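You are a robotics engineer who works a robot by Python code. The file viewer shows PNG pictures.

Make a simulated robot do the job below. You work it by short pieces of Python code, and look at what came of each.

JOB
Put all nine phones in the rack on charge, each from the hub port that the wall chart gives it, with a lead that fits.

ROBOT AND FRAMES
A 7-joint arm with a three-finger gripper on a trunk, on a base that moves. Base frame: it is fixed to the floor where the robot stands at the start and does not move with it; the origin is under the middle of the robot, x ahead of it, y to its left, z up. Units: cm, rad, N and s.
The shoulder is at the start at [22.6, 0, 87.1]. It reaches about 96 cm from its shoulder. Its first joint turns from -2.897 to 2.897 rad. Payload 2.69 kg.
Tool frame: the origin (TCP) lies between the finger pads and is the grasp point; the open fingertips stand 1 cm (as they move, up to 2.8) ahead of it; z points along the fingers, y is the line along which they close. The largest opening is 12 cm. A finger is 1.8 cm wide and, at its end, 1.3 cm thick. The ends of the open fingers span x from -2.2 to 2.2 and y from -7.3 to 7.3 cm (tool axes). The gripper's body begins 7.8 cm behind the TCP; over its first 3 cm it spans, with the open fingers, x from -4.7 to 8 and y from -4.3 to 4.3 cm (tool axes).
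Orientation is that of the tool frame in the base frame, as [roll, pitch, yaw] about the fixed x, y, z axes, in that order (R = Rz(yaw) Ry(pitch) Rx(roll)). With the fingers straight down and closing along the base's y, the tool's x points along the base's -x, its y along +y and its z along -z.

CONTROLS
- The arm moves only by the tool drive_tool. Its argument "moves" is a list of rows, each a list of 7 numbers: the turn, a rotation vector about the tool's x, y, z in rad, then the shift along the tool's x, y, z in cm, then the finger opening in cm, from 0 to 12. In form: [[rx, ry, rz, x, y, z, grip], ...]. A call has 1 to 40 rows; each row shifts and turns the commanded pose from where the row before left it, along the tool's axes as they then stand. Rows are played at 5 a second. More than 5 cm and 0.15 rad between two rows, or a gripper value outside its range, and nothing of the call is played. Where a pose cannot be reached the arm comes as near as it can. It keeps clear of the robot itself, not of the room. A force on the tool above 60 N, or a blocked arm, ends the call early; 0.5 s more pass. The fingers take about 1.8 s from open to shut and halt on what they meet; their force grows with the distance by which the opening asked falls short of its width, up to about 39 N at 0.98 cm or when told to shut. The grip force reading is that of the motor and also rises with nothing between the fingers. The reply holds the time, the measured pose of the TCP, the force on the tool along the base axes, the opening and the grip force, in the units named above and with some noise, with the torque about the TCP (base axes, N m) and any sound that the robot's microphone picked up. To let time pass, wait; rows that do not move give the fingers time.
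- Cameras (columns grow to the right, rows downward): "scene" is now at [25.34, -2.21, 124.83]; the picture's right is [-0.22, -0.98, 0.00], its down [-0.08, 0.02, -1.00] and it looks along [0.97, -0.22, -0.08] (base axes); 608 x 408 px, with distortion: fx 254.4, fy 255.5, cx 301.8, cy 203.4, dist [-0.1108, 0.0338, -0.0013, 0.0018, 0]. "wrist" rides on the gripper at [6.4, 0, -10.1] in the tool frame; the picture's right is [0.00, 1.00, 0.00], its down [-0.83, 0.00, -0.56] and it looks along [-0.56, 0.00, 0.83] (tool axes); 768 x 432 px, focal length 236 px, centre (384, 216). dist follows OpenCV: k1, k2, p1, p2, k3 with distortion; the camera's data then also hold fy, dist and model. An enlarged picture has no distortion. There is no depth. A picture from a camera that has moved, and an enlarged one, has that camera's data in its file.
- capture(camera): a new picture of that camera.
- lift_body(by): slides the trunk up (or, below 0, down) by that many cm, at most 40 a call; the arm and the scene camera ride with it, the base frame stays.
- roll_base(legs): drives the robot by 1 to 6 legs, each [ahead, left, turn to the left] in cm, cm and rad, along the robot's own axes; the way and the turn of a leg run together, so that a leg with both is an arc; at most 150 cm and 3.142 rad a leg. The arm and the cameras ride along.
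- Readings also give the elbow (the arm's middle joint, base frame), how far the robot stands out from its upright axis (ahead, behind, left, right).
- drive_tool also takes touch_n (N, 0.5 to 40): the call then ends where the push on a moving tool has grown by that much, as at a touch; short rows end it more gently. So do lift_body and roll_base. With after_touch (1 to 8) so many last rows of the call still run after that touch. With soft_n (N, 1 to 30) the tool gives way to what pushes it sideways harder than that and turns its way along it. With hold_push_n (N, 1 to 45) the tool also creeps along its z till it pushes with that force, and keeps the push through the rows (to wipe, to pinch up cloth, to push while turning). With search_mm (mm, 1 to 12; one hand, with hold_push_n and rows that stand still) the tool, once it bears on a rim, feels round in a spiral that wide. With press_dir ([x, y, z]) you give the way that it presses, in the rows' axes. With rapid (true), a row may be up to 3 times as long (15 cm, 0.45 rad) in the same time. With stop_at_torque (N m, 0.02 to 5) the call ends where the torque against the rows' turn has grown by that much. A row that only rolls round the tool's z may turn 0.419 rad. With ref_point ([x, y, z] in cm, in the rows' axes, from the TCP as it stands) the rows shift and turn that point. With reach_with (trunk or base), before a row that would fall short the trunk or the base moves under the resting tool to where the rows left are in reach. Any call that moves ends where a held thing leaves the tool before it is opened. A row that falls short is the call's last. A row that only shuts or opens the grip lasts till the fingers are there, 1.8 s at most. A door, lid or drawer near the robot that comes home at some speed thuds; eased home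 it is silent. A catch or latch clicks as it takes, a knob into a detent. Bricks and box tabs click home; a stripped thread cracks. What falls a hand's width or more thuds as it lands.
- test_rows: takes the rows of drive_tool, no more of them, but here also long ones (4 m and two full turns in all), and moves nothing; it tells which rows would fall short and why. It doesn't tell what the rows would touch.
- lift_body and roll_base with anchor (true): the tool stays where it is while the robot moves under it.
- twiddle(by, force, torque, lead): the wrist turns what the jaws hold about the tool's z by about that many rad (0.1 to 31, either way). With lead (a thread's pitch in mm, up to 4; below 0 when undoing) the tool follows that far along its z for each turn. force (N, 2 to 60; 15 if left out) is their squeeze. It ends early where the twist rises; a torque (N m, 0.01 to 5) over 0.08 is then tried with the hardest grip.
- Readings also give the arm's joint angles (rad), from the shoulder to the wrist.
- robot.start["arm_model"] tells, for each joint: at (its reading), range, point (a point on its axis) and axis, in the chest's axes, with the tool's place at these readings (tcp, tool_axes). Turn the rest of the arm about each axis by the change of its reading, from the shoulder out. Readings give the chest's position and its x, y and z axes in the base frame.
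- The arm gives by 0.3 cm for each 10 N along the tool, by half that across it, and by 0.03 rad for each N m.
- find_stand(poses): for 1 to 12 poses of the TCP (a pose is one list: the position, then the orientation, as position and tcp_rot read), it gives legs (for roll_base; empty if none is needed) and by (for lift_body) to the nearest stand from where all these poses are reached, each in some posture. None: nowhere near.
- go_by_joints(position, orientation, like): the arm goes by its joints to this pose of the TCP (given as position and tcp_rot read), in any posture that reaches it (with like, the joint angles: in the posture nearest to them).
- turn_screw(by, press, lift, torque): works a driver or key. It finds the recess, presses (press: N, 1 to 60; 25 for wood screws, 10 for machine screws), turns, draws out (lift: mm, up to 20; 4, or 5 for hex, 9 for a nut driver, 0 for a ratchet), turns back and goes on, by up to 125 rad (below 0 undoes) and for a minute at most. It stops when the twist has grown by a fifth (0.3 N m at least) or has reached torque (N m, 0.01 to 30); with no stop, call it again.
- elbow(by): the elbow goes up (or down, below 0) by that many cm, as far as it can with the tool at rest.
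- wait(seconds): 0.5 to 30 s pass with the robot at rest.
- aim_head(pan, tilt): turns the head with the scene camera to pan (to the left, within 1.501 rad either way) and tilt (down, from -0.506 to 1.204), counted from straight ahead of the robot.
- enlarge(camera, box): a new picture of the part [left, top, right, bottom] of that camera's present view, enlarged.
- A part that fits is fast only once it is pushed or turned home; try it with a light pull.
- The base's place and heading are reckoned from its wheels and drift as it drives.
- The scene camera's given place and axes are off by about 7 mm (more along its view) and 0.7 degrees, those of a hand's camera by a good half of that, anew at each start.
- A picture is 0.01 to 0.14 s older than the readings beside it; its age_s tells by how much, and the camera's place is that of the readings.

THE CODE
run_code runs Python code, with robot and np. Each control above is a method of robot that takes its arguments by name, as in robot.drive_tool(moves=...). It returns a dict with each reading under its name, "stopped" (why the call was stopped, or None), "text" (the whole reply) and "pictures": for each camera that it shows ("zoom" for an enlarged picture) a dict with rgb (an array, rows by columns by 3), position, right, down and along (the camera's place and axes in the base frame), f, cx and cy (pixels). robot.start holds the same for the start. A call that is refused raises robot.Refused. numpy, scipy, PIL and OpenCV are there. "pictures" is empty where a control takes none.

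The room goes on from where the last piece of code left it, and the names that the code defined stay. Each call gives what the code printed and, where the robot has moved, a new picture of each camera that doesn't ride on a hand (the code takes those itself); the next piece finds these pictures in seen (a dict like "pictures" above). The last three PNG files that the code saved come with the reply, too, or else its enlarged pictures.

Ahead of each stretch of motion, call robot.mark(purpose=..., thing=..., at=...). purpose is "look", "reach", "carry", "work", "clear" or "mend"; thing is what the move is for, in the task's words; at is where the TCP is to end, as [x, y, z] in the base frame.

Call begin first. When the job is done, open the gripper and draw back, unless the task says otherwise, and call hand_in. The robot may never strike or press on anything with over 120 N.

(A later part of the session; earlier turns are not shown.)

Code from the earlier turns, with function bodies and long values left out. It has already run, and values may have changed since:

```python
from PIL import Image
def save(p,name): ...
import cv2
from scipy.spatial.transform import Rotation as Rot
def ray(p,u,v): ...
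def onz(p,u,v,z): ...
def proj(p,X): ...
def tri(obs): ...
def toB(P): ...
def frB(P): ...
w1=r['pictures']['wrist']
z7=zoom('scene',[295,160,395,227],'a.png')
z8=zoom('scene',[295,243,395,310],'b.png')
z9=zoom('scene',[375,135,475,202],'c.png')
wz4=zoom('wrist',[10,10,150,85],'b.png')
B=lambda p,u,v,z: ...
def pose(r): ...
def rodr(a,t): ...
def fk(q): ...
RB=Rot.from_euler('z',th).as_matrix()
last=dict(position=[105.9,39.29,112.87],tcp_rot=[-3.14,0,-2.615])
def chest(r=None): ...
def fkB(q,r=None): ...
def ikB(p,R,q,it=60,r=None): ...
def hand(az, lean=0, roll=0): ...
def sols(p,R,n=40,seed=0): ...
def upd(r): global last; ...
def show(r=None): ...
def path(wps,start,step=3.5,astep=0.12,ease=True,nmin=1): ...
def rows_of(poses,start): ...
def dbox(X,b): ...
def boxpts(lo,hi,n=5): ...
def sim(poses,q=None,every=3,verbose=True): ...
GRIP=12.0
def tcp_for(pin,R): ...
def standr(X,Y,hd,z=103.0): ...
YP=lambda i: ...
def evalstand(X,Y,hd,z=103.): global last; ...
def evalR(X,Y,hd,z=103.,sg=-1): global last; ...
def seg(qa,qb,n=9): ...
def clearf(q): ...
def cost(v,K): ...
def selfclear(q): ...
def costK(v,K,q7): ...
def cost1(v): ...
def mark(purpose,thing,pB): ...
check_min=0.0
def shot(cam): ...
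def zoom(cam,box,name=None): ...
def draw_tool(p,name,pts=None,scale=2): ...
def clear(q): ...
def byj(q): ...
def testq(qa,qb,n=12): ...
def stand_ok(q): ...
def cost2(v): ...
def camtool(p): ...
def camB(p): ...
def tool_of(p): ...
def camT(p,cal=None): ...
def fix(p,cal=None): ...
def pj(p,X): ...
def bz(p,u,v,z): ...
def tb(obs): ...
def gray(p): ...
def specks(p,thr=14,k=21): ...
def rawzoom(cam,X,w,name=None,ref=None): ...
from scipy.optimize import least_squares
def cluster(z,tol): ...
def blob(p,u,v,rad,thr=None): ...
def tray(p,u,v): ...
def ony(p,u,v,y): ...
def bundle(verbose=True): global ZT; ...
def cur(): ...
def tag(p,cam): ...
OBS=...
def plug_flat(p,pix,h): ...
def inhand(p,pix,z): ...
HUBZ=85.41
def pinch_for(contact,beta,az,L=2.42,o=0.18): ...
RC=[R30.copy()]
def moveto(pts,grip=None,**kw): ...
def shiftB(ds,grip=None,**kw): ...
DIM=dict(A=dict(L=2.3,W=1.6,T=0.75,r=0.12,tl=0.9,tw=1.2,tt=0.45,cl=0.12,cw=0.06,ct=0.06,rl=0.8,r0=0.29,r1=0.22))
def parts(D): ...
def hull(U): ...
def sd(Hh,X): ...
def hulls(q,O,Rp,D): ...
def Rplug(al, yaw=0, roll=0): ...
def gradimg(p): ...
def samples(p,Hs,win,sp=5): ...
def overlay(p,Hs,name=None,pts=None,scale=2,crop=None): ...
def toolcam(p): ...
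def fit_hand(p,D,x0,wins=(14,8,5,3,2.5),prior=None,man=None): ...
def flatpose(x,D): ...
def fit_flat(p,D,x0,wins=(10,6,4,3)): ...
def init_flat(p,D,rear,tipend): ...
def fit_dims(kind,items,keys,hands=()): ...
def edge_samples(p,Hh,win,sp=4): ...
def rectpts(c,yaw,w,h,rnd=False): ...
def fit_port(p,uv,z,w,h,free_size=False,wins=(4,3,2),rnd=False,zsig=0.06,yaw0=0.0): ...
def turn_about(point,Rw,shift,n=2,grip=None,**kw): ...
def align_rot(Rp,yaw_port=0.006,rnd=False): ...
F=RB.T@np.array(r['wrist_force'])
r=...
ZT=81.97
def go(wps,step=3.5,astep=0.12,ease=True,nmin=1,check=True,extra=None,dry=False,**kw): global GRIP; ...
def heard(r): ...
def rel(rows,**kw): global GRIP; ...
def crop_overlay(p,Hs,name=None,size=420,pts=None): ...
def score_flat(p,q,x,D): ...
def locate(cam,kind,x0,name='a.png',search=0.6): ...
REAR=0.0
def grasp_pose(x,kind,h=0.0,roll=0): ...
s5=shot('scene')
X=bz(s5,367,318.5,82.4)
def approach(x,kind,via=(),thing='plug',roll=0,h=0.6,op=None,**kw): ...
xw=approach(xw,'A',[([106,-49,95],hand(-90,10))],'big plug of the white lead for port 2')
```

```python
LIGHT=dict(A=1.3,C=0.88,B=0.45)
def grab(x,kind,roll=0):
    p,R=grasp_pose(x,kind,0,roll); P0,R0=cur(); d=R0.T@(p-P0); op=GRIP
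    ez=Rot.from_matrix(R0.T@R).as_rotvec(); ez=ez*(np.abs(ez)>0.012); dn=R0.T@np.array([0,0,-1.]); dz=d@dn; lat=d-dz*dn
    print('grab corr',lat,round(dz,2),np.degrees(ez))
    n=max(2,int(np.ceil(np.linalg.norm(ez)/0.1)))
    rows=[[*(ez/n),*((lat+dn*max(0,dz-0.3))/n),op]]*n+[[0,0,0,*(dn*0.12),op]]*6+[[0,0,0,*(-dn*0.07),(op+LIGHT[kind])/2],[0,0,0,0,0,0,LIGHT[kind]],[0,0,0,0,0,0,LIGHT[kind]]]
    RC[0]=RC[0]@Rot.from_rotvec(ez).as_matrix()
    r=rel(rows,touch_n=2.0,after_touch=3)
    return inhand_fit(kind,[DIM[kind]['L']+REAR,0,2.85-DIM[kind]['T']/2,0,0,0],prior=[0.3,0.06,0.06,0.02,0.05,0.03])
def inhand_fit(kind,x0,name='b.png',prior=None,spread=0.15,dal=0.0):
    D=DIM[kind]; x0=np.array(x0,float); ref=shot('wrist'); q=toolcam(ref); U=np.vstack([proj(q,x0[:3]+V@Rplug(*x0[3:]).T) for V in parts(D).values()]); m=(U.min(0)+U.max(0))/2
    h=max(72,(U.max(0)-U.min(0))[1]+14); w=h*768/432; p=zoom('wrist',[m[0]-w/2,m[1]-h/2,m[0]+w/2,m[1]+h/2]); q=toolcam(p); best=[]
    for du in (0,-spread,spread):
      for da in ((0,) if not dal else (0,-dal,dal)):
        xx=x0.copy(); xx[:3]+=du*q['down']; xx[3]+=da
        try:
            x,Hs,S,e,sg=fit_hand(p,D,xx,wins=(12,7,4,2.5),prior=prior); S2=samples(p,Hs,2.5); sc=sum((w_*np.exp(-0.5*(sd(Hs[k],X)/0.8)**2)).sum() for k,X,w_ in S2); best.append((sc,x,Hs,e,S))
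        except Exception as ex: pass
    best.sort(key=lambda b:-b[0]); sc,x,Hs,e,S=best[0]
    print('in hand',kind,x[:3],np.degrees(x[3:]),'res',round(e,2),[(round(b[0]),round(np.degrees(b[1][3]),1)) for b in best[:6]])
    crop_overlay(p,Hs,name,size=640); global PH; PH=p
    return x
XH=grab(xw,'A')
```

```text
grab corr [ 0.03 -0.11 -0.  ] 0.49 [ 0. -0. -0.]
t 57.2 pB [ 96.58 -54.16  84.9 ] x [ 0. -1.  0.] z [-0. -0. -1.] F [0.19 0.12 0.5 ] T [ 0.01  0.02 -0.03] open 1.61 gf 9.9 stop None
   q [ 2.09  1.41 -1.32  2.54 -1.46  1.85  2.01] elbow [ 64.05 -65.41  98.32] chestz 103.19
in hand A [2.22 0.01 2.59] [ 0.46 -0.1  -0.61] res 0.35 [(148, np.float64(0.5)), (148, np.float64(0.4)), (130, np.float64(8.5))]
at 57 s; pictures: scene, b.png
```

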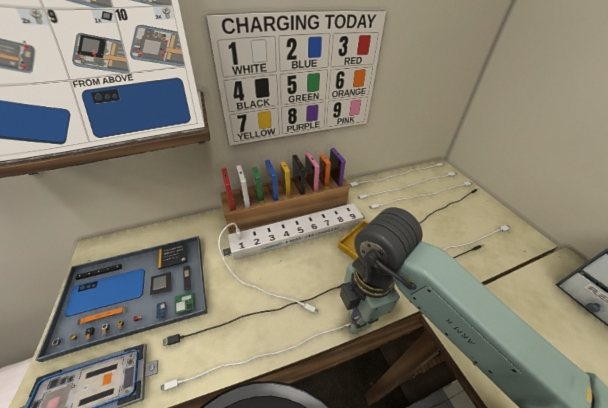

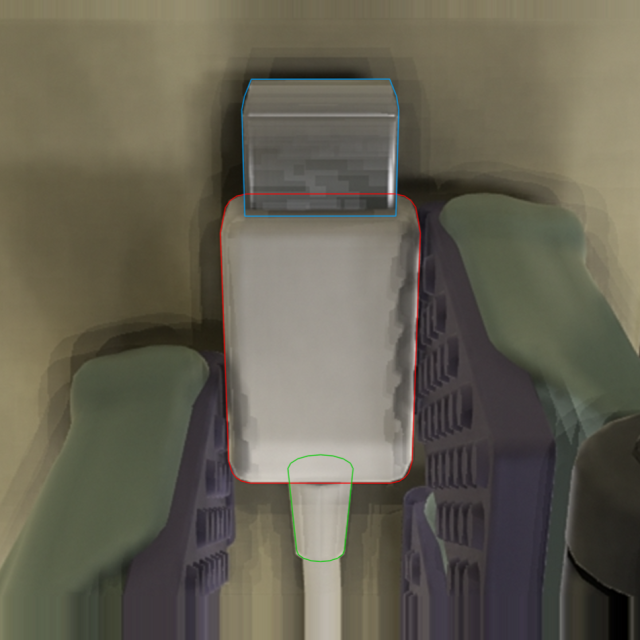

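```python
PORT={i:np.array([124.13+0.015*(i-1),-35.62-3.795*(i-1),85.41]) for i in range(1,10)}
HUBF=120.55; PIVY=-52.7
def outline_search(p,Hh,rng,inner_dark=True):
    H,E,N,l=Hh; cum=np.r_[0,np.cumsum(l)]; s=np.linspace(0,cum[-1],80,endpoint=False)+0.5; i=np.searchsorted(cum,s)-1; X=H[i]+E[i]*((s-cum[i])/l[i])[:,None]; n=N[i]
    g=cv2.GaussianBlur(gradimg(p).mean(2),(0,0),1.2); gx=cv2.Sobel(g,cv2.CV_32F,1,0)/8; gy=cv2.Sobel(g,cv2.CV_32F,0,1)/8
    sh=np.stack(np.meshgrid(np.arange(-rng,rng+1,1.5),np.arange(-rng,rng+1,1.5)),-1).reshape(-1,2); Q=(X[None]+sh[:,None]).astype(np.float32)
    sc=[]
    for k in range(0,len(Q),20000):
        q=Q[k:k+20000]; d=cv2.remap(gx,q[...,0],q[...,1],cv2.INTER_LINEAR)*n[:,0]+cv2.remap(gy,q[...,0],q[...,1],cv2.INTER_LINEAR)*n[:,1]; sc.append(np.clip(d,-0.03,0.03).mean(1))
    sc=np.concatenate(sc); j=sc.argmax(); return sh[j],sc[j]
def locate_holes(holes,name='a.png',zsig=0.12,rng=0.55,t0=(0,0,0)):
    """holes: list of (X,w,h,round). Returns offset (seen - map) and yaw from the hand camera"""
    ref=shot('wrist'); items=[]; t0=np.array(t0,float)
    for X,w,h,rnd in holes:
        u,v=pj(ref,X+t0)
        if not(15<u<753 and 8<v<335): print('  hole out of view',X); continue
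        p=rawzoom('wrist',X+t0,128,ref=ref); q=fix(p); dist=(X-q['position'])@q['along']
        sh,sc=outline_search(p,hull(proj(q,rectpts(X+t0,0.004,w,h,rnd))),p['f']/dist*rng)
        if sc<0.012: print('  weak',X,round(sc,3)); continue
        items.append([p,q,X,w,h,rnd,bz(p,*(proj(q,X+t0)+sh),X[2]+t0[2])])
    SS=[]
    for p,q,X,w,h,rnd,X1 in items:
        x,Hh,E=fit_port(p,proj(q,X1),X1[2],w,h,wins=(5,3,2),rnd=rnd,zsig=0.3,yaw0=0.004); SS.append(edge_samples(p,Hh,2,3))
    mid=np.mean([it[2] for it in items],0)
    def mk(x,it):
        p,q,X,w,h,rnd,X1=it; return hull(proj(q,rectpts(mid+x[:3]+Rot.from_euler('z',x[3]).apply(X-mid),0.004+x[3],w+x[4],h+x[4],rnd)))
    def res(x): return np.concatenate([sd(mk(x,it),S[0])*S[1]*0.4 for it,S in zip(items,SS)]+[[(x[2]-t0[2])/zsig,x[3]/0.015,x[4]/0.01]])
    s=least_squares(res,np.r_[np.mean([it[6]-it[2] for it in items],0),0,0],loss='soft_l1',f_scale=0.5,x_scale=0.01); x=s.x
    print('holes offset',x[:3],'yaw',round(np.degrees(x[3]),2),'size',round(x[4],3),'res',round(np.median(np.abs(s.fun))/0.4,2),'each',[it[6][:2]-it[2][:2] for it in items])
    Image.fromarray(np.hstack([crop_overlay(it[0],dict(p=mk(x,it)),size=300) for it in items])).save(name)
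    return x[:3],x[3],mid
def hubholes(ids): return [(PORT[i],1.325,0.565,False) for i in ids]
CEN=np.array([0.3,0,2.42])
def pivot_poses(xh,kind,contact,az,lam,beta):
    """TCP poses for (lean, plug angle) pairs with the tip's upper corner at contact"""
    D=DIM[kind]; cen=CEN+[0.4*(xh[0]-D['L']+0.15),0,0]; tipc=np.array([xh[0]+D['tl']-(0.06 if kind=='B' else 0.02),0,xh[2]-0.08-(0.1 if kind=='B' else D['tt']/2-0.04)])
    out=[]
    for l,b in zip(lam,beta):
        R=hand(az,l); T=cen+Rplug(np.radians(b-l))@np.diag([1,1,1])@(tipc-cen); out.append((np.array(contact)-R@T,R))
    return out
def pre_pivot(xh,kind,via,thing,y=PIVY,**kw):
    p,R=pivot_poses(xh,kind,[HUBF,y,HUBZ-0.85],0,[14],[14])[0]; p=p-[0.55,0,0]; mark('carry',thing,p)
    return go(list(via)+[(p+[-1.0,0,2.5],R),(p,R)],**kw)
print(pivot_poses(XH,'A',[HUBF,PIVY,HUBZ-0.85],0,[14,10,6,2],[14,30,45,61]))
r=pre_pivot(XH,'A',[([98,-54.5,89.5],hand(-88)),([107,-54,93],hand(-45,6))],'big plug of the white lead, to the hub')
t,yw,mid=locate_holes(hubholes([4,5,6,7]))
g1=zoom('wrist',[234,0,534,220],'b.png'); g2=rawzoom('scene',[112,-45,84],200,'c.png')
```

```text
[(array([118.1 , -52.7 ,  87.57]), array([[ 0.97,  0.  , -0.24],
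       [ 0.  , -1.  ,  0.  ],
       [-0.24,  0.  , -0.97]])), (array([118.2 , -52.7 ,  88.31]), array([[ 0.98,  0.  , -0.17],
       [ 0.  , -1.  ,  0.  ],
       [-0.17,  0.  , -0.98]])), (array([118.45, -52.7 ,  88.91]), array([[ 0.99,  0.  , -0.1 ],
       [ 0.  , -1.  ,  0.  ],
       [-0.1 ,  0.  , -0.99]])), (array([118.89, -52.7 ,  89.39]), array([[ 1.  ,  0.  , -0.03],
       [ 0.  , -1.  ,  0.  ],
       [-0.03,  0.  , -1.  ]]))]
rows 18 sim [ 1.32  1.55 -1.37  1.85 -1.4   1.98  0.56] (0.8, 'body', 'phones', 17) | every row is in reach
t 61.2 pB [117.69 -52.61  87.68] x [ 0.97  0.   -0.24] z [-0.24  0.   -0.97] F [-0.45  0.03 -0.6 ] T [ 0.02 -0.01  0.  ] open 1.61 gf 10.2 stop None
   q [ 1.34  1.78 -1.54  1.84 -1.24  1.76  0.5 ] elbow [ 89.97 -66.55 111.03] chestz 103.19
holes offset [-0.02  0.12 -0.07] yaw 0.03 size -0.007 res 0.23 each [array([-0.  ,  0.07]), array([-0.02,  0.11]), array([0.06, 0.15]), array([-0.01,  0.15])]
at 61 s; pictures: scene, a.png, b.png, c.png
```

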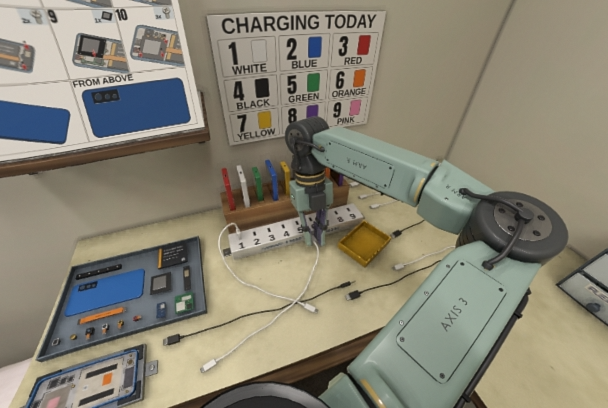

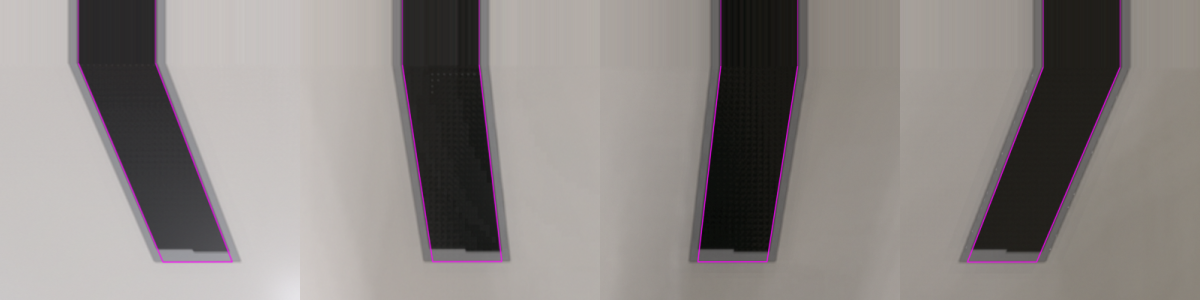

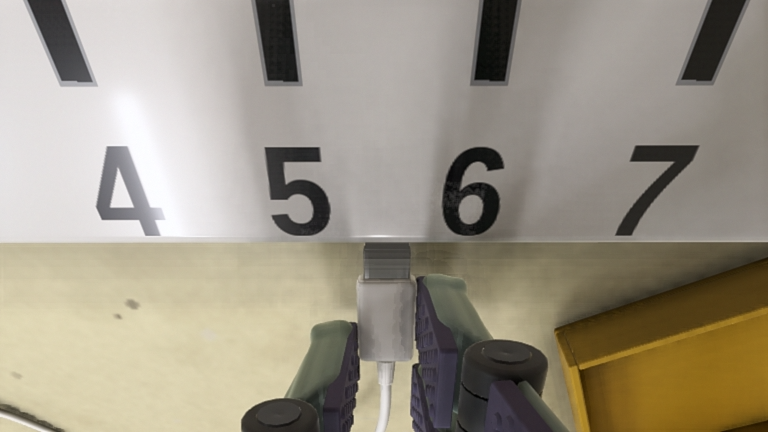

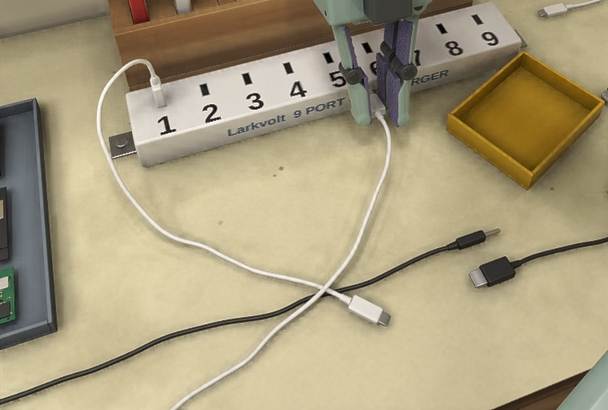

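```python
cube=boxpts([-1.3,-1.6,-1.3],[1.3,1.6,1.3],3)@Rot.from_euler('y',-34,degrees=True).as_matrix().T+[6.95,0,-10.95]
BODY=np.vstack([boxpts([-2.9,-4.4,-12.2],[2.9,4.4,-7.8]),boxpts([-4.8,-1.4,-11.5],[-2.9,1.4,-8.3],3),cube])
print('edge',bz(g1,385,242,HUBZ-0.07+t[2]),bz(g1,100,242,HUBZ-0.07+t[2]),bz(g1,283,86,HUBZ+t[2]))
def pivot(xh,kind,t,y=PIVY,end=61,depth=0.85,thing='plug'):
    be=np.array([14,20,28,36,44,52,57,61])*1.0; be=14+(be-14)*(end-14)/47; lam=np.interp(be,[14,end],[14,2])
    P0,R0=cur(); ps=pivot_poses(xh,kind,np.array([HUBF+t[0],P0[1],HUBZ-depth+t[2]]),0,lam,be); mark('work','tip the '+thing+' downward against the hub',ps[-1][0])
    ps=[((P0+ps[0][0])/2,ps[0][1])]+ps
    rows=rows_of([(p,R,GRIP) for p,R in ps],(P0,hand(0,14)))
    r=rel(rows,touch_n=14); RC[0]=RC[0]@hand(0,14).T@ps[-1][1] if not r['stopped'] else cur()[1]
    al=np.radians(end-2); cen=CEN+[0.4*(xh[0]-DIM[kind]['L']+0.15),0,0]
    return np.r_[cen+Rplug(al)@(xh[:3]-[0,0,0.08]-cen)+[0,0,0.08],al,0,0]
x0=pivot(XH,'A',t,thing='big plug'); print(x0)
g1=zoom('wrist',[330,120,458,192],'a.png'); g2=rawzoom('scene',[119,-52,86],100,'c.png')
```

```text
edge [120.47 -52.57  85.27] [120.45 -45.87  85.27] [123.51 -50.67  85.34]
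t 63.4 pB [118.81 -52.79  89.1 ] x [ 1.    0.   -0.04] z [-0.04  0.   -1.  ] F [-3.05 -0.05 -0.3 ] T [ 0.03  0.1  -0.02] open 1.61 gf 10.6 stop None
   q [ 1.44  1.77 -1.46  1.95 -1.32  1.63  0.52] elbow [ 86.71 -67.45 110.81] chestz 103.19
[1.21 0.01 4.19 1.03 0.   0.  ]
at 64 s; pictures: scene, a.png, c.png
```

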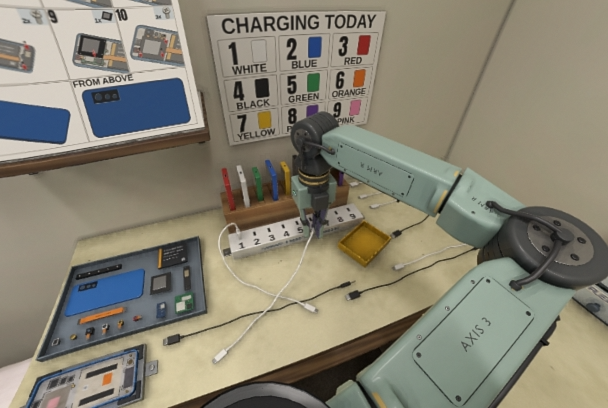

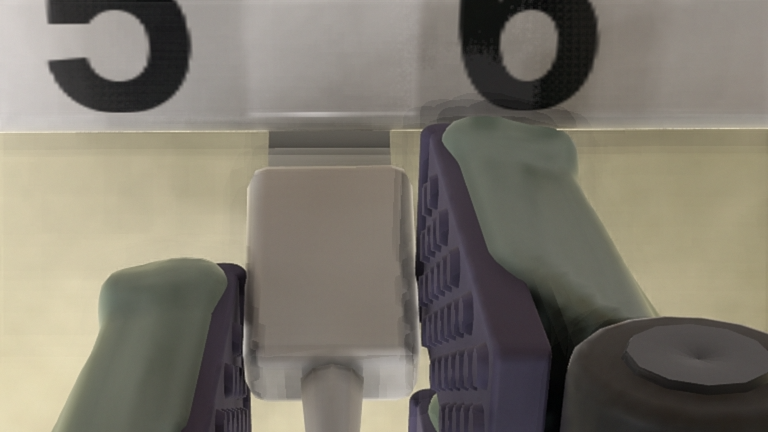

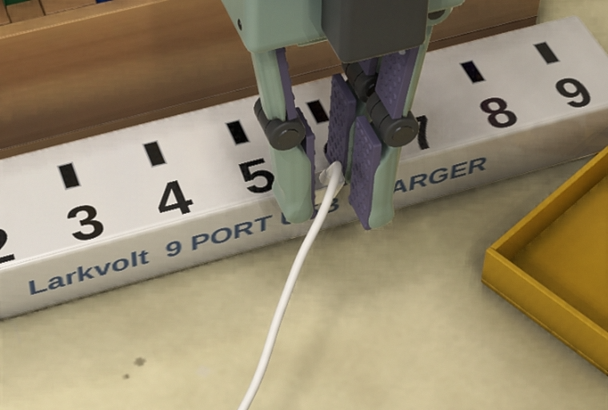

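```python
FIRM=dict(A=0.95,C=0.53,B=0.1)
def hover_pose(xh,kind,X,az,h=0.8):
    R=hand(az,90-np.degrees(xh[3])); tipT=xh[:3]+Rplug(*xh[3:])[:,0]*DIM[kind]['tl']; return np.array(X)+[0,0,h]-R@tipT,R
def measure(kind,x0,holes,target,dal=0.08,spread=0.15,**kw):
    global XH
    XH=inhand_fit(kind,x0,dal=dal,spread=spread); t,yw,mid=locate_holes(holes,**kw)
    P0,R0=cur(); Rp=R0@Rplug(*XH[3:]); tip=P0+R0@XH[:3]+Rp[:,0]*DIM[kind]['tl']; X=mid+t+Rot.from_euler('z',yw).apply(np.array(target)-mid)
    Rw=align_rot(Rp,0.004+yw,kind=='B'); print('tip->hole',X-tip,'turn',np.degrees(Rot.from_matrix(Rw).as_rotvec()))
    return dict(tip=tip,X=X,Rw=Rw,kind=kind,t=t)
p,R=hover_pose(x0,'A',PORT[2],-90); P0,R0=cur(); mark('carry','big plug of the white lead, to port 2',p)
r=go([(P0+[-0.3,0.2,1.6],R0),([120,-47.5,93],hand(-45,10)),(p+[-0.6,-1.0,1.3],hand(-88,29),FIRM['A']),(p,R)])
M=measure('A',x0,hubholes([2,3]),PORT[2]); g2=rawzoom('scene',[118,-40,86],150,'c.png')
```

```text
rows 17 sim [ 1.32  1.81 -1.54  1.81 -0.84  1.31  1.98] (1.5, 'body', 'phones', 16) | every row is in reach
t 67.5 pB [124.03 -40.42  91.45] x [ 0.   -0.86 -0.52] z [ 0.    0.52 -0.86] F [-0.26  0.15  0.  ] T [-0.    0.01  0.  ] open 1.61 gf 22.8 stop None
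   q [ 1.32  1.82 -1.55  1.81 -0.82  1.29  1.97] elbow [ 90.45 -66.15 112.31] chestz 103.19
in hand A [1.1  0.01 4.08] [64.95 -0.15 -0.98] res 0.5 [(122, np.float64(65.0)), (122, np.float64(65.0)), (121, np.float64(64.9)), (121, np.float64(64.9)), (121, np.float64(64.9)), (119, np.float64(64.7))]
holes offset [-0.1   0.2  -0.08] yaw 0.13 size -0.007 res 0.34 each [array([-0.09,  0.12]), array([-0.09,  0.15])]
tip->hole [ 0.02 -0.05 -1.17] turn [-6.14  0.29 -0.69]
at 67 s; pictures: scene, b.png, a.png, c.png
```

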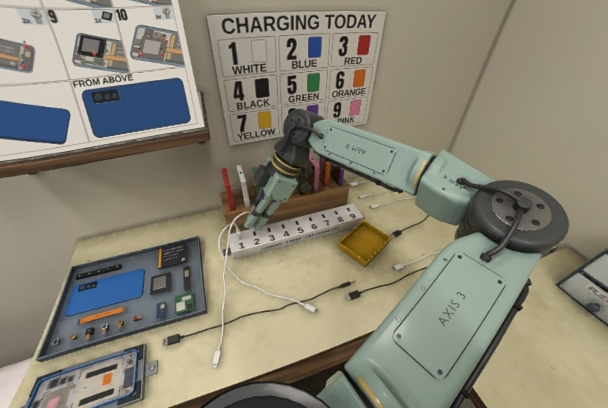

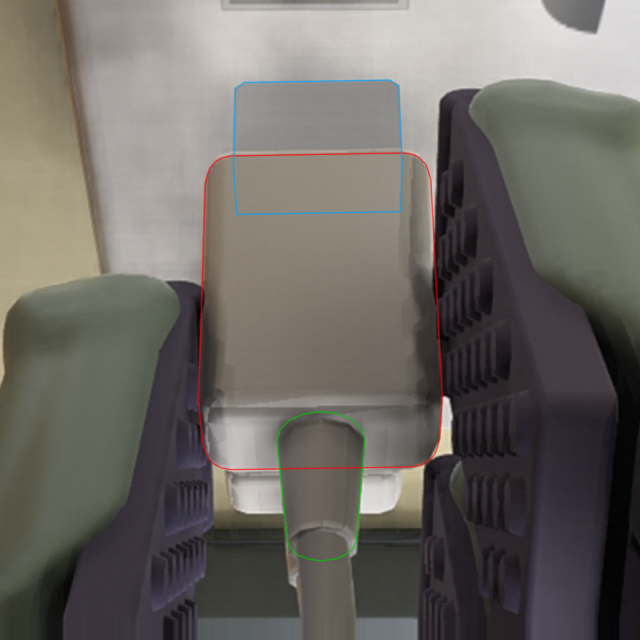

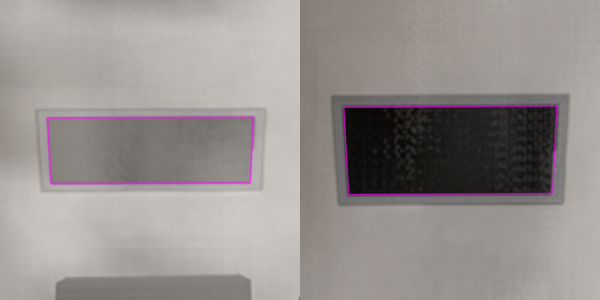

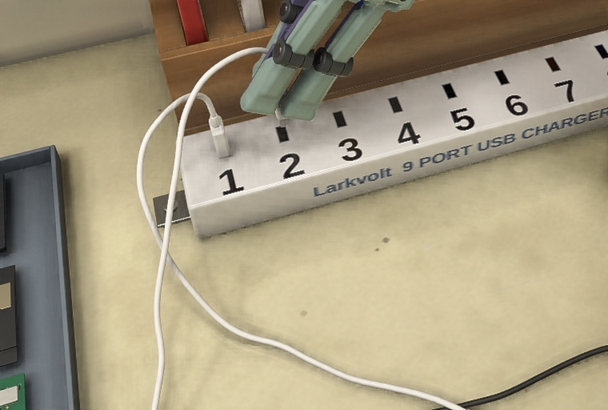

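```python
def refine(M,h=0.45):
    n=max(2,int(np.ceil(Rot.from_matrix(M['Rw']).magnitude()/0.04)))
    return turn_about(M['tip'],M['Rw'],M['X']-M['tip']+[0,0,h],n)
r=refine(M,0.55)
M=measure('A',XH,hubholes([2,3]),PORT[2],dal=0,spread=0.05)
```

```text
t 68.6 pB [124.33 -39.91  91.15] x [-0.01 -0.91 -0.42] z [ 0.    0.42 -0.91] F [-0.05 -0.09  0.9 ] T [-0.01  0.01  0.01] open 1.61 gf 23.0 stop None
   q [ 1.29  1.89 -1.58  1.84 -0.87  1.27  2.04] elbow [ 91.34 -65.27 114.49] chestz 103.19
in hand A [1.11 0.01 4.07] [64.37 -0.15 -1.09] res 0.36 [(140, np.float64(64.4)), (140, np.float64(64.4)), (140, np.float64(64.4))]
holes offset [0.21 0.26 0.08] yaw 0.04 size -0.005 res 0.25 each [array([0.21, 0.32]), array([0.21, 0.29])]
tip->hole [ 0.03  0.07 -0.6 ] turn [ 0.85  0.05 -0.21]
at 69 s; pictures: scene, b.png, a.png
```

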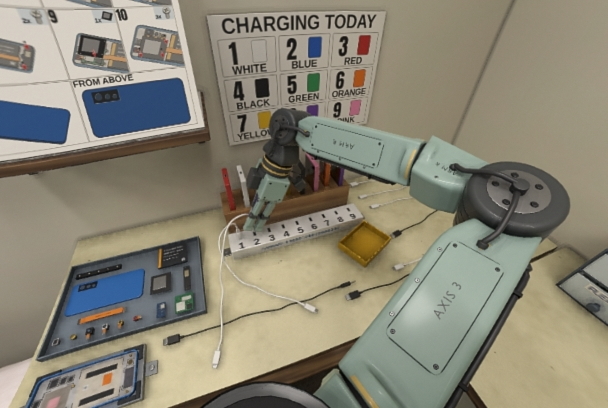

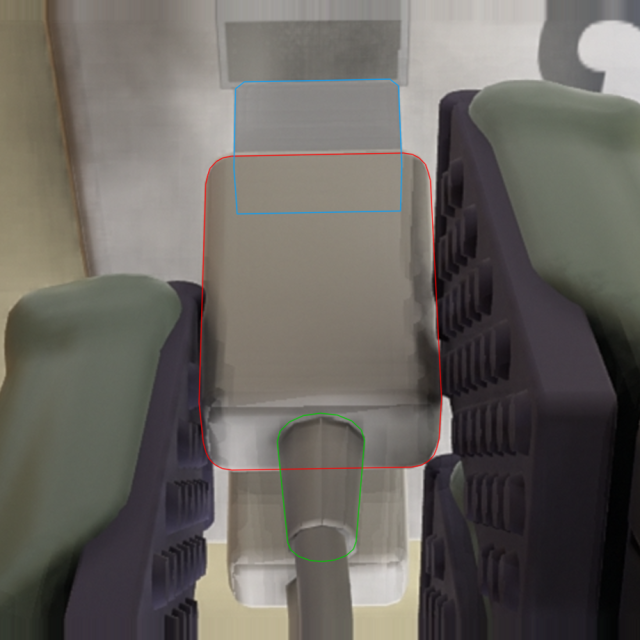

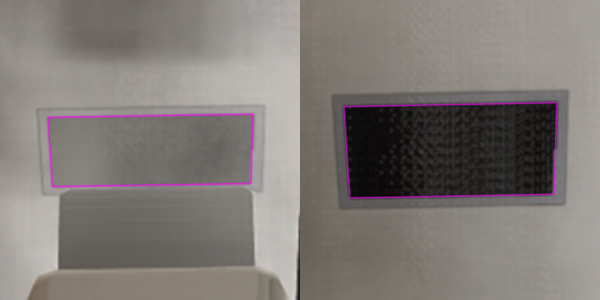

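```python
def insert(M,thing,push=0.38,fmax=14):
    d=M['X']-M['tip']; tl=DIM[M['kind']]['tl']; P0,R0=cur(); mark('work','press the '+thing,P0+d-[0,0,tl])
    dz1=max(0,-d[2]-0.25); rest=-d[2]-dz1+tl+push; n=int(np.ceil(rest/0.2))
    W=[[d[0],d[1],-dz1*0.6],[0,0,-dz1*0.4-0.05]]+[[0,0,-(rest-0.05)/n]]*n
    r=rel([[0,0,0,*(R0.T@np.array(w)),GRIP] for w in W],touch_n=fmax); return r
def fz(r=None): return (RB.T@np.array((r or last)['wrist_force']))
def pull(thing,want=-3.0):
    P0,R0=cur(); mark('work','light pull on the '+thing,P0+[0,0,0.1]); up=(fz()[2]-want)/27.
    r=rel([[0,0,0,*(R0.T@np.array([0,0,u])),GRIP] for u in (up*0.6,up*0.4,0,0)]); return fz()[2]
r=insert(M,'big plug into port 2')
if heard(r) and fz()[2]>4: f=pull('plug in port 2')
g1=zoom('wrist',[321,120,449,192],'a.png')
```

```text
t 70.9 pB [124.34 -39.85  89.49] x [-0.01 -0.9  -0.43] z [ 0.    0.43 -0.9 ] F [-2.15  1.86  8.5 ] T [0.14 0.07 0.  ] open 1.61 gf 22.5 stop None
   q [ 1.29  1.87 -1.6   1.85 -0.89  1.25  2.03] elbow [ 91.88 -65.19 113.43] chestz 103.34
   ['heard: snap']
   ['heard: snap']
t 71.8 pB [124.24 -39.84  89.52] x [-0.01 -0.9  -0.43] z [ 0.    0.43 -0.9 ] F [0.49 1.8  1.8 ] T [ 0.1  -0.    0.01] open 1.61 gf 22.5 stop None
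   q [ 1.29  1.87 -1.6   1.85 -0.89  1.24  2.03] elbow [ 91.32 -65.14 113.86] chestz 103.34
at 72 s; pictures: scene, a.png
```

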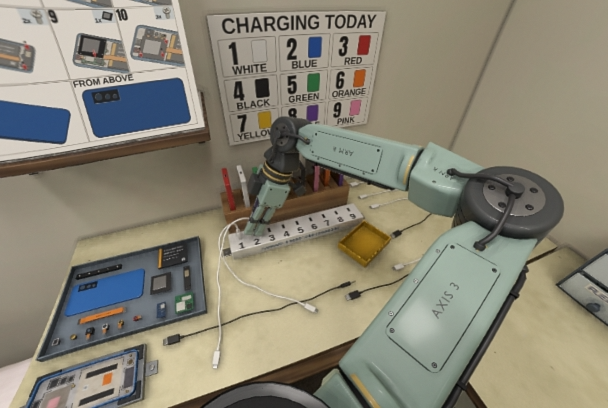

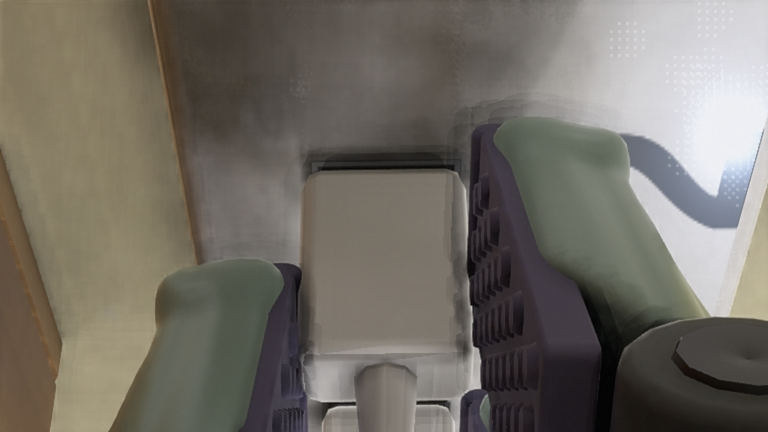

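```python
def depth_check(kind,holes,target):
    xh=inhand_fit(kind,XH,spread=0.05,prior=[0.05,0.03,0.05,0.03,0.02,0.03]); t,yw,mid=locate_holes(holes,zsig=0.3); P0,R0=cur()
    print('shoulder above the hole',P0+R0@xh[:3]-(np.array(target)+t))
f=pull('plug in port 2',-3.0)
depth_check('A',hubholes([3,4]),PORT[2]); g1=zoom('wrist',[321,120,449,192],'c.png')
```

```text
t 72.7 pB [124.28 -39.88  89.57] x [-0.01 -0.91 -0.42] z [ 0.    0.42 -0.91] F [-1.12  1.25 -2.  ] T [0.03 0.04 0.01] open 1.61 gf 23.3 stop None
   q [ 1.29  1.88 -1.6   1.85 -0.89  1.25  2.04] elbow [ 91.62 -65.24 113.99] chestz 103.17
in hand A [1.13 0.02 4.09] [61.79 -0.15 -0.91] res 0.47 [(107, np.float64(61.8)), (106, np.float64(61.8)), (105, np.float64(61.9))]
  hole out of view [124.17 -47.    85.41]
holes offset [ 0.1   0.2  -0.06] yaw 0.03 size -0.002 res 0.16 each [array([0.11, 0.15])]
shoulder above the hole [0.01 0.03 0.03]
at 73 s; pictures: scene, b.png, a.png, c.png
```

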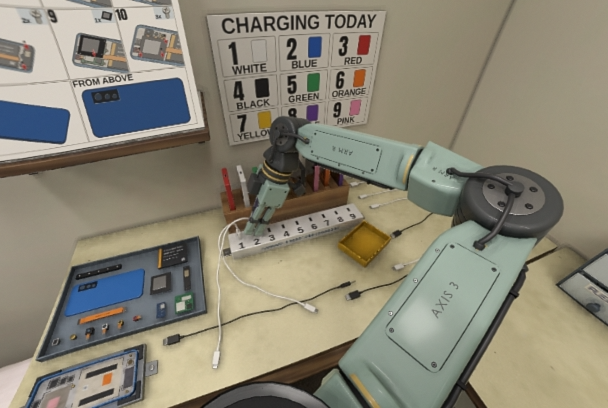

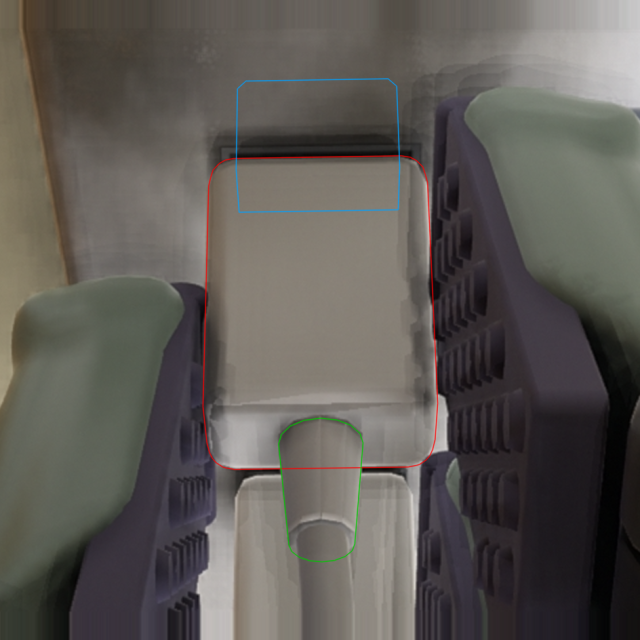

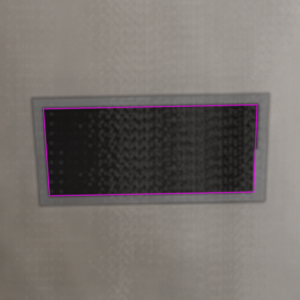

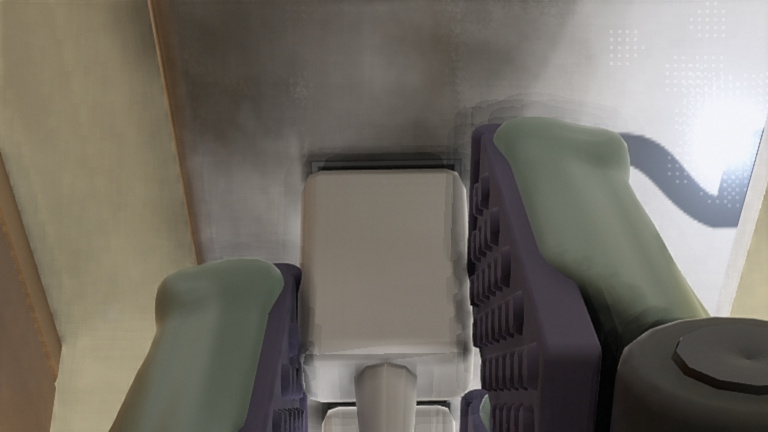

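```python
def release(thing,kind,to):
    P0,R0=cur(); mark('clear',thing,to); op=DIM[kind]['W']+1.3
    rel([[0,0,0,*(R0.T@np.array([0,0,-0.06])),op],[0,0,0,0,0,0,op]])
    P0,R0=cur(); return [(P0-R0[:,2]*3.5+[0,0,0.5],R0)]
s5=shot('scene'); X=bz(s5,397,267,82.3); print(X)
xw,p=locate('scene','C',[X[0],X[1],np.pi/2],'c.png')
via=release('plug in port 2','A',cur()[0]+[0,-1.5,3.5])
xw=approach(xw,'C',via+[([119,-49,97],hand(-55,12)),([110,-62,96],hand(30,0))],'small plug of the white lead for the red phone')
```

```text
[104.93 -69.87  82.3 ]
scene C [104.88 -69.22] 88.5 res 0.64 scores [44, 44, 40, 33, 32, 30, 27]
t 73.7 pB [124.24 -39.77  89.65] x [-0.01 -0.91 -0.42] z [ 0.    0.42 -0.91] F [-0.29 -0.88  0.  ] T [0.01 0.01 0.04] open 2.92 gf 0.1 stop None
   q [ 1.29  1.88 -1.6   1.85 -0.89  1.25  2.04] elbow [ 91.68 -65.06 113.77] chestz 103.18
rows 31 sim [ 1.91  1.45 -1.34  1.93 -1.6   1.83 -1.55] (1.5, 'body', 'phones', 0) | every row is in reach
t 80.3 pB [104.79 -71.49  85.28] x [0.02 1.   0.  ] z [-0.  0. -1.] F [-0.6   0.36 -0.3 ] T [0.04 0.   0.01] open 2.64 gf 0.0 stop None
   q [ 1.94  1.63 -1.47  1.93 -1.48  1.65 -1.55] elbow [ 69.   -67.78 105.5 ] chestz 103.43
wrist C [104.99 -69.01] 89.5 res 0.46 scores [172, 172, 172, 146, 62, 60, 57]
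at 80 s; pictures: scene, c.png, a.png
```

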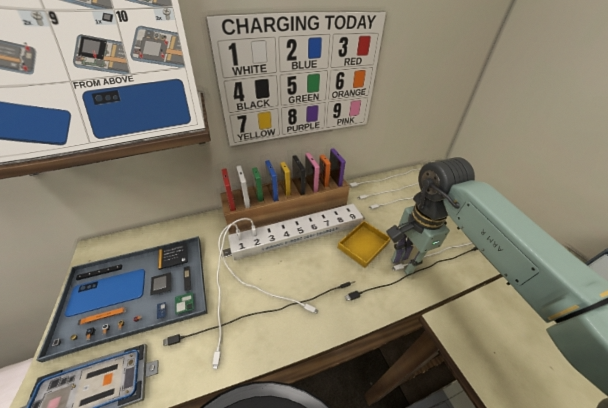

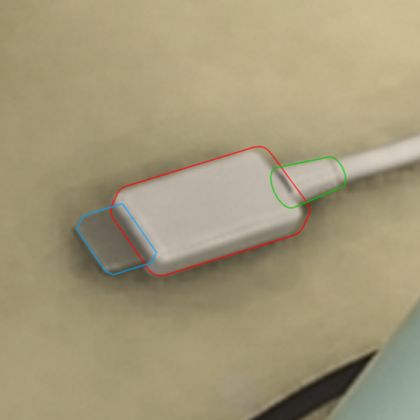

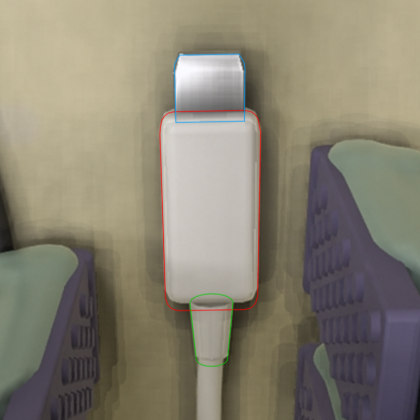

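```python
pw=rawzoom('wrist',[105,-70.1,82.4],170); 
DIM['C'].update(L=2.25,tw=0.83,r=0.15)
def pix_flat(p,x,D):
    O,Rp=flatpose(x,D); return tuple(pj(p,O-Rp[:,0]*(D['L']+D['rl']))),tuple(pj(p,O+Rp[:,0]*D['tl']))
DC,im=fit_dims('C',[(pw,)+pix_flat(pw,xw,DIM['C']),(wz4,(28,269),(192,275)),(z8,(412,266),(328,312)),(z8,(462,38),(388,73))],['L','W','T','tl','tw','cl']); Image.fromarray(im).save('a.png')
g1=zoom('wrist',[254,90,514,236],'b.png')
sh=zoom('scene',[165,75,265,150],'c.png')
```

```text
C {'L': 2.359, 'W': 1.204, 'T': 0.418, 'tl': 0.659, 'tw': 0.797, 'cl': 0.18} 0.3859001487659053 []
at 80 s; pictures: a.png, b.png, c.png
```

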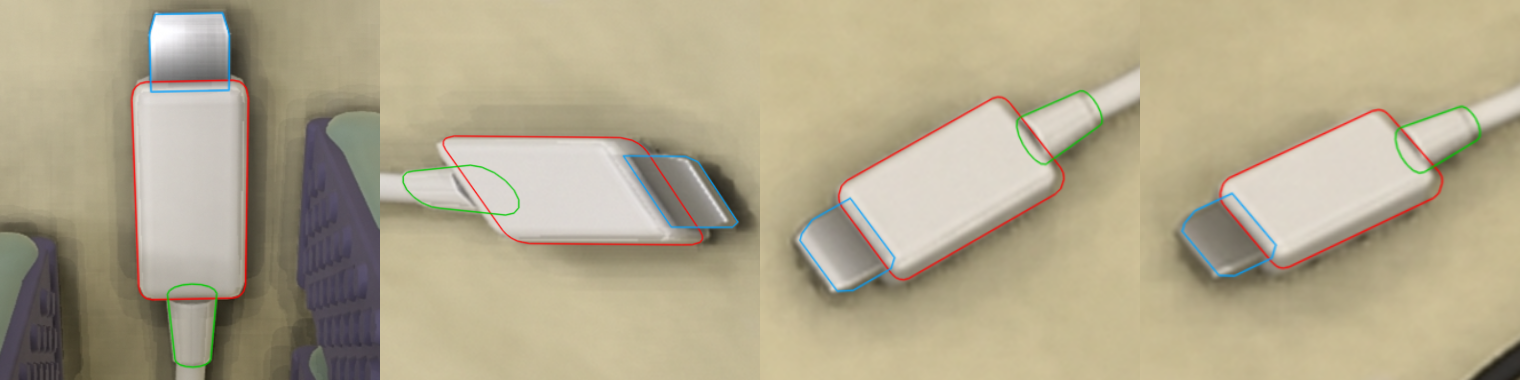

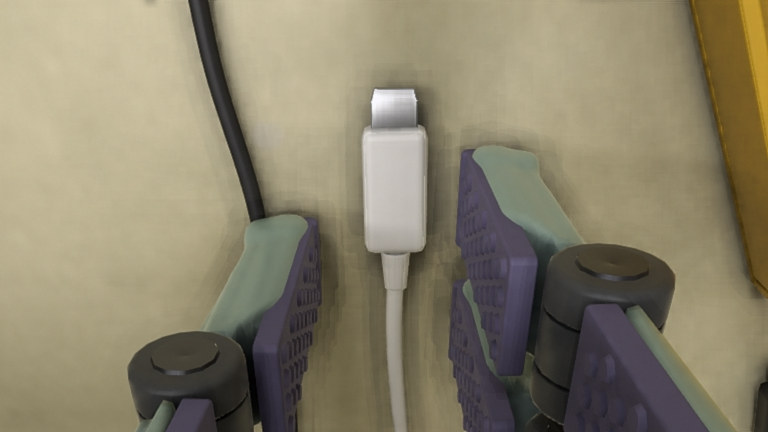

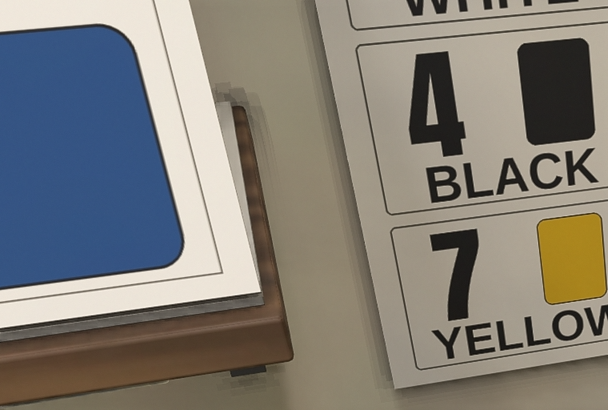

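```python
def onx(p,u,v,X):
    o,d=ray(fix(p),u,v); return o+d*(X-o[0])/d[0]
print('wall',bz(z9,135,72,ZT),bz(z7,75,85,ZT),bz(w1,400,245,ZT))
sb=onx(sh,243,106,140.5); print('shelf back',sb,'front',bz(sh,285,318,sb[2]),onx(sh,293,357,bz(sh,285,318,sb[2])[0]),'bracket',onx(sh,266,373,140.3),onx(sh,232,376,140.3),'poster',bz(sh,260,293,sb[2]+0.5))
DIM['C'].update(L=2.3,W=1.2,T=0.62,tl=0.66,tw=0.81,cl=0.17,cw=0.05); LIGHT['C']=0.9; FIRM['C']=0.55
xw,_=locate('wrist','C',xw,'a.png',search=0.2)
GRIP=1.8
XH=grab(xw,'C')
```

```text
wall [ 140.62 -117.13   81.97] [140.7  -74.14  81.97] [140.63 -16.77  81.97]
shelf back [140.5  -34.59 115.89] front [120.16 -34.79 115.89] [120.16 -34.72 114.56] bracket [140.3  -32.57 103.86] [140.3  -31.04 103.97] poster [121.07 -34.22 116.39]
wrist C [104.99 -69.02] 89.5 res 0.6 scores [169, 169, 169, 169, 169, 168, 168]
grab corr [0.17 0.17 0.  ] 0.46 [-0.   -0.   -0.82]
t 83.2 pB [104.82 -71.53  84.93] x [0.01 1.   0.  ] z [-0.  0. -1.] F [-0.77 -0.12  0.8 ] T [-0.01 -0.01  0.01] open 1.22 gf 10.0 stop None
   q [ 1.94  1.62 -1.48  1.93 -1.49  1.64 -1.56] elbow [ 69.03 -67.61 105.89] chestz 103.43
in hand C [2.32 0.02 2.85] [ 4.12 -0.04 -1.33] res 0.36 [(127, np.float64(4.1)), (127, np.float64(4.1)), (104, np.float64(2.0))]
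at 83 s; pictures: scene, a.png, b.png
```

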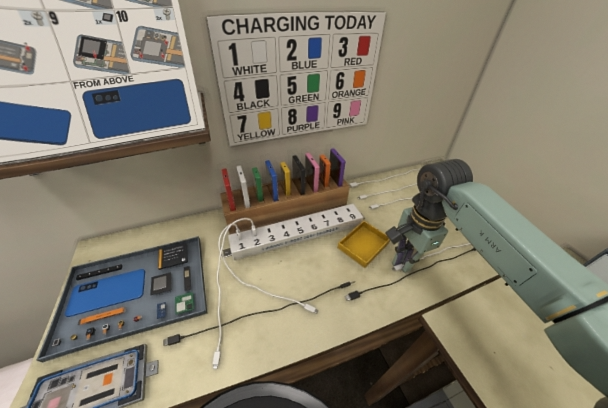

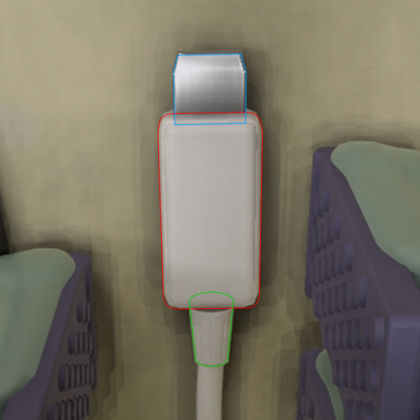

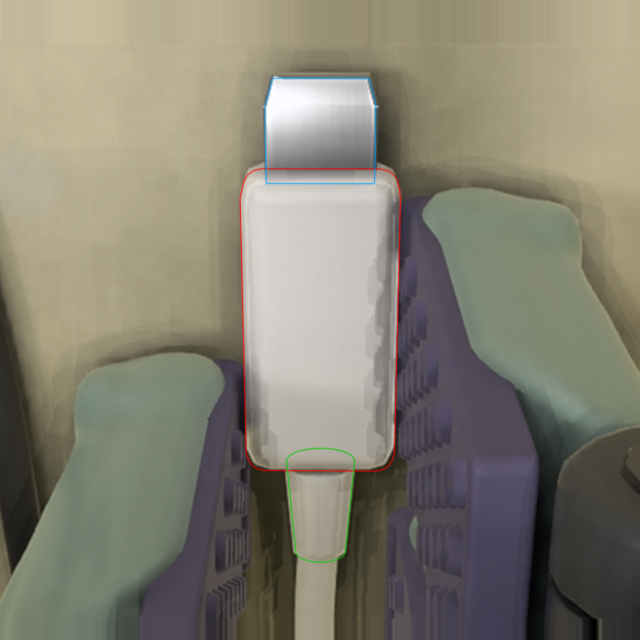

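```python
OBS['shelf']=([120.0,-34.85,114.3],[141,30,116.2]); OBS['wall']=([140.3,-130,0],[150,60,250])
def dims_inhand(kind,p,x,keys,free=(0,1,4,5)):
    D=dict(DIM[kind]); q=toolcam(p); x=np.array(x,float); free=list(free)
    for win in (8,5,3):
        S=samples(p,hulls(q,x[:3],Rplug(*x[3:]),D),win,4)
        def un(v):
            D2=dict(D); D2.update(zip(keys,v)); x2=x.copy(); x2[free]=v[len(keys):]; return D2,x2
        def res(v):
            D2,x2=un(v); Hs=hulls(q,x2[:3],Rplug(*x2[3:]),D2); return np.concatenate([sd(Hs[k],X)*w for k,X,w in S]+[(v[:len(keys)]-[DIM[kind][k] for k in keys])/0.05])
        D,x=un(least_squares(res,np.r_[[D[k] for k in keys],x[free]],loss='cauchy',f_scale=0.7,x_scale=0.01).x)
    print({k:round(float(D[k]),3) for k in keys},x[:3],np.degrees(x[3:])); return D,x
PC0=PH; D,XH=dims_inhand('C',PH,[2.36,0.02,2.64,0,0,0],['L','W','tl','tw','cl'])
r=pre_pivot(XH,'C',[([104.9,-70.5,91],hand(88)),([105.5,-56,102],hand(60)),([106,-41,106],hand(30)),([108,-35,103],hand(10)),([113,-43,96],hand(0,8))],'small plug of the white lead, to the hub',y=-48.9)
t,yw,mid=locate_holes(hubholes([3,4,5,6])); g1=zoom('wrist',[234,0,534,220],'b.png')
```

```text
{'L': 2.273, 'W': 1.189, 'tl': 0.681, 'tw': 0.79, 'cl': 0.19} [2.34 0.01 2.64] [ 0.   -0.04 -0.31]
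rows 24 sim [ 1.29  1.98 -1.68  1.9  -1.08  1.55  0.52] (1.2, 'body', 'phones', 23) | every row is in reach
t 88.5 pB [117.9  -49.05  87.75] x [ 0.97 -0.   -0.24] z [-0.24 -0.   -0.97] F [ 0.72 -0.54 -0.2 ] T [ 0.    0.   -0.03] open 1.22 gf 9.8 stop None
   q [ 1.29  1.78 -1.54  1.89 -1.22  1.74  0.6 ] elbow [ 91.75 -66.01 111.06] chestz 103.45
holes offset [-0.03  0.04 -0.06] yaw 0.09 size -0.008 res 0.32 each [array([-0.03,  0.01]), array([-0.01,  0.03]), array([-0.01,  0.06]), array([-0.  ,  0.09])]
at 89 s; pictures: scene, a.png, b.png
```

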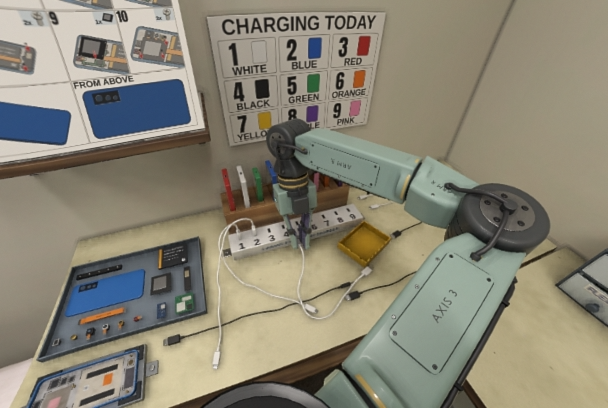

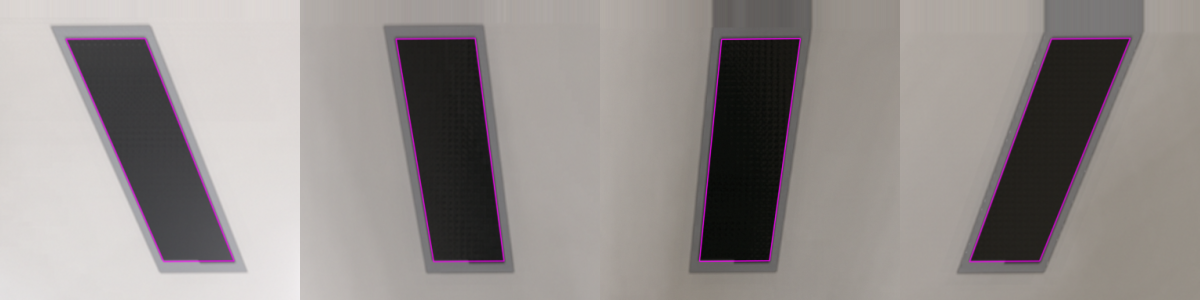

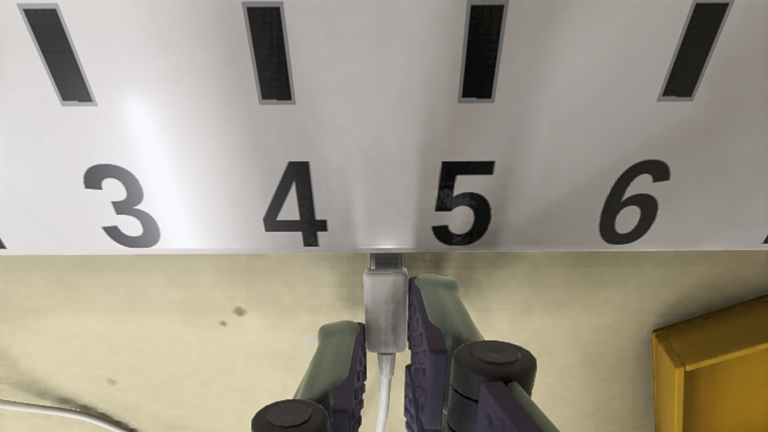

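```python
DIM['C'].update(L=2.28,W=1.19,tl=0.68,tw=0.79,cl=0.19)
print('edge',bz(g1,385,252.5,HUBZ-0.07+t[2])-t)
HUBF=120.49
x0=pivot(XH,'C',t,end=54,thing='small plug'); print(x0)
g1=zoom('wrist',[330,120,458,192],'a.png')
```

```text
edge [120.4  -49.07  85.34]
t 91.2 pB [118.53 -49.09  89.02] x [ 1.    0.   -0.04] z [-0.04 -0.   -1.  ] F [-3.02  0.4   0.5 ] T [-0.01  0.16 -0.02] open 1.22 gf 10.8 stop None
   q [ 1.39  1.78 -1.46  2.01 -1.31  1.61  0.62] elbow [ 88.35 -66.9  111.63] chestz 103.46
[1.48 0.01 4.13 0.91 0.   0.  ]
at 91 s; pictures: scene, a.png
```

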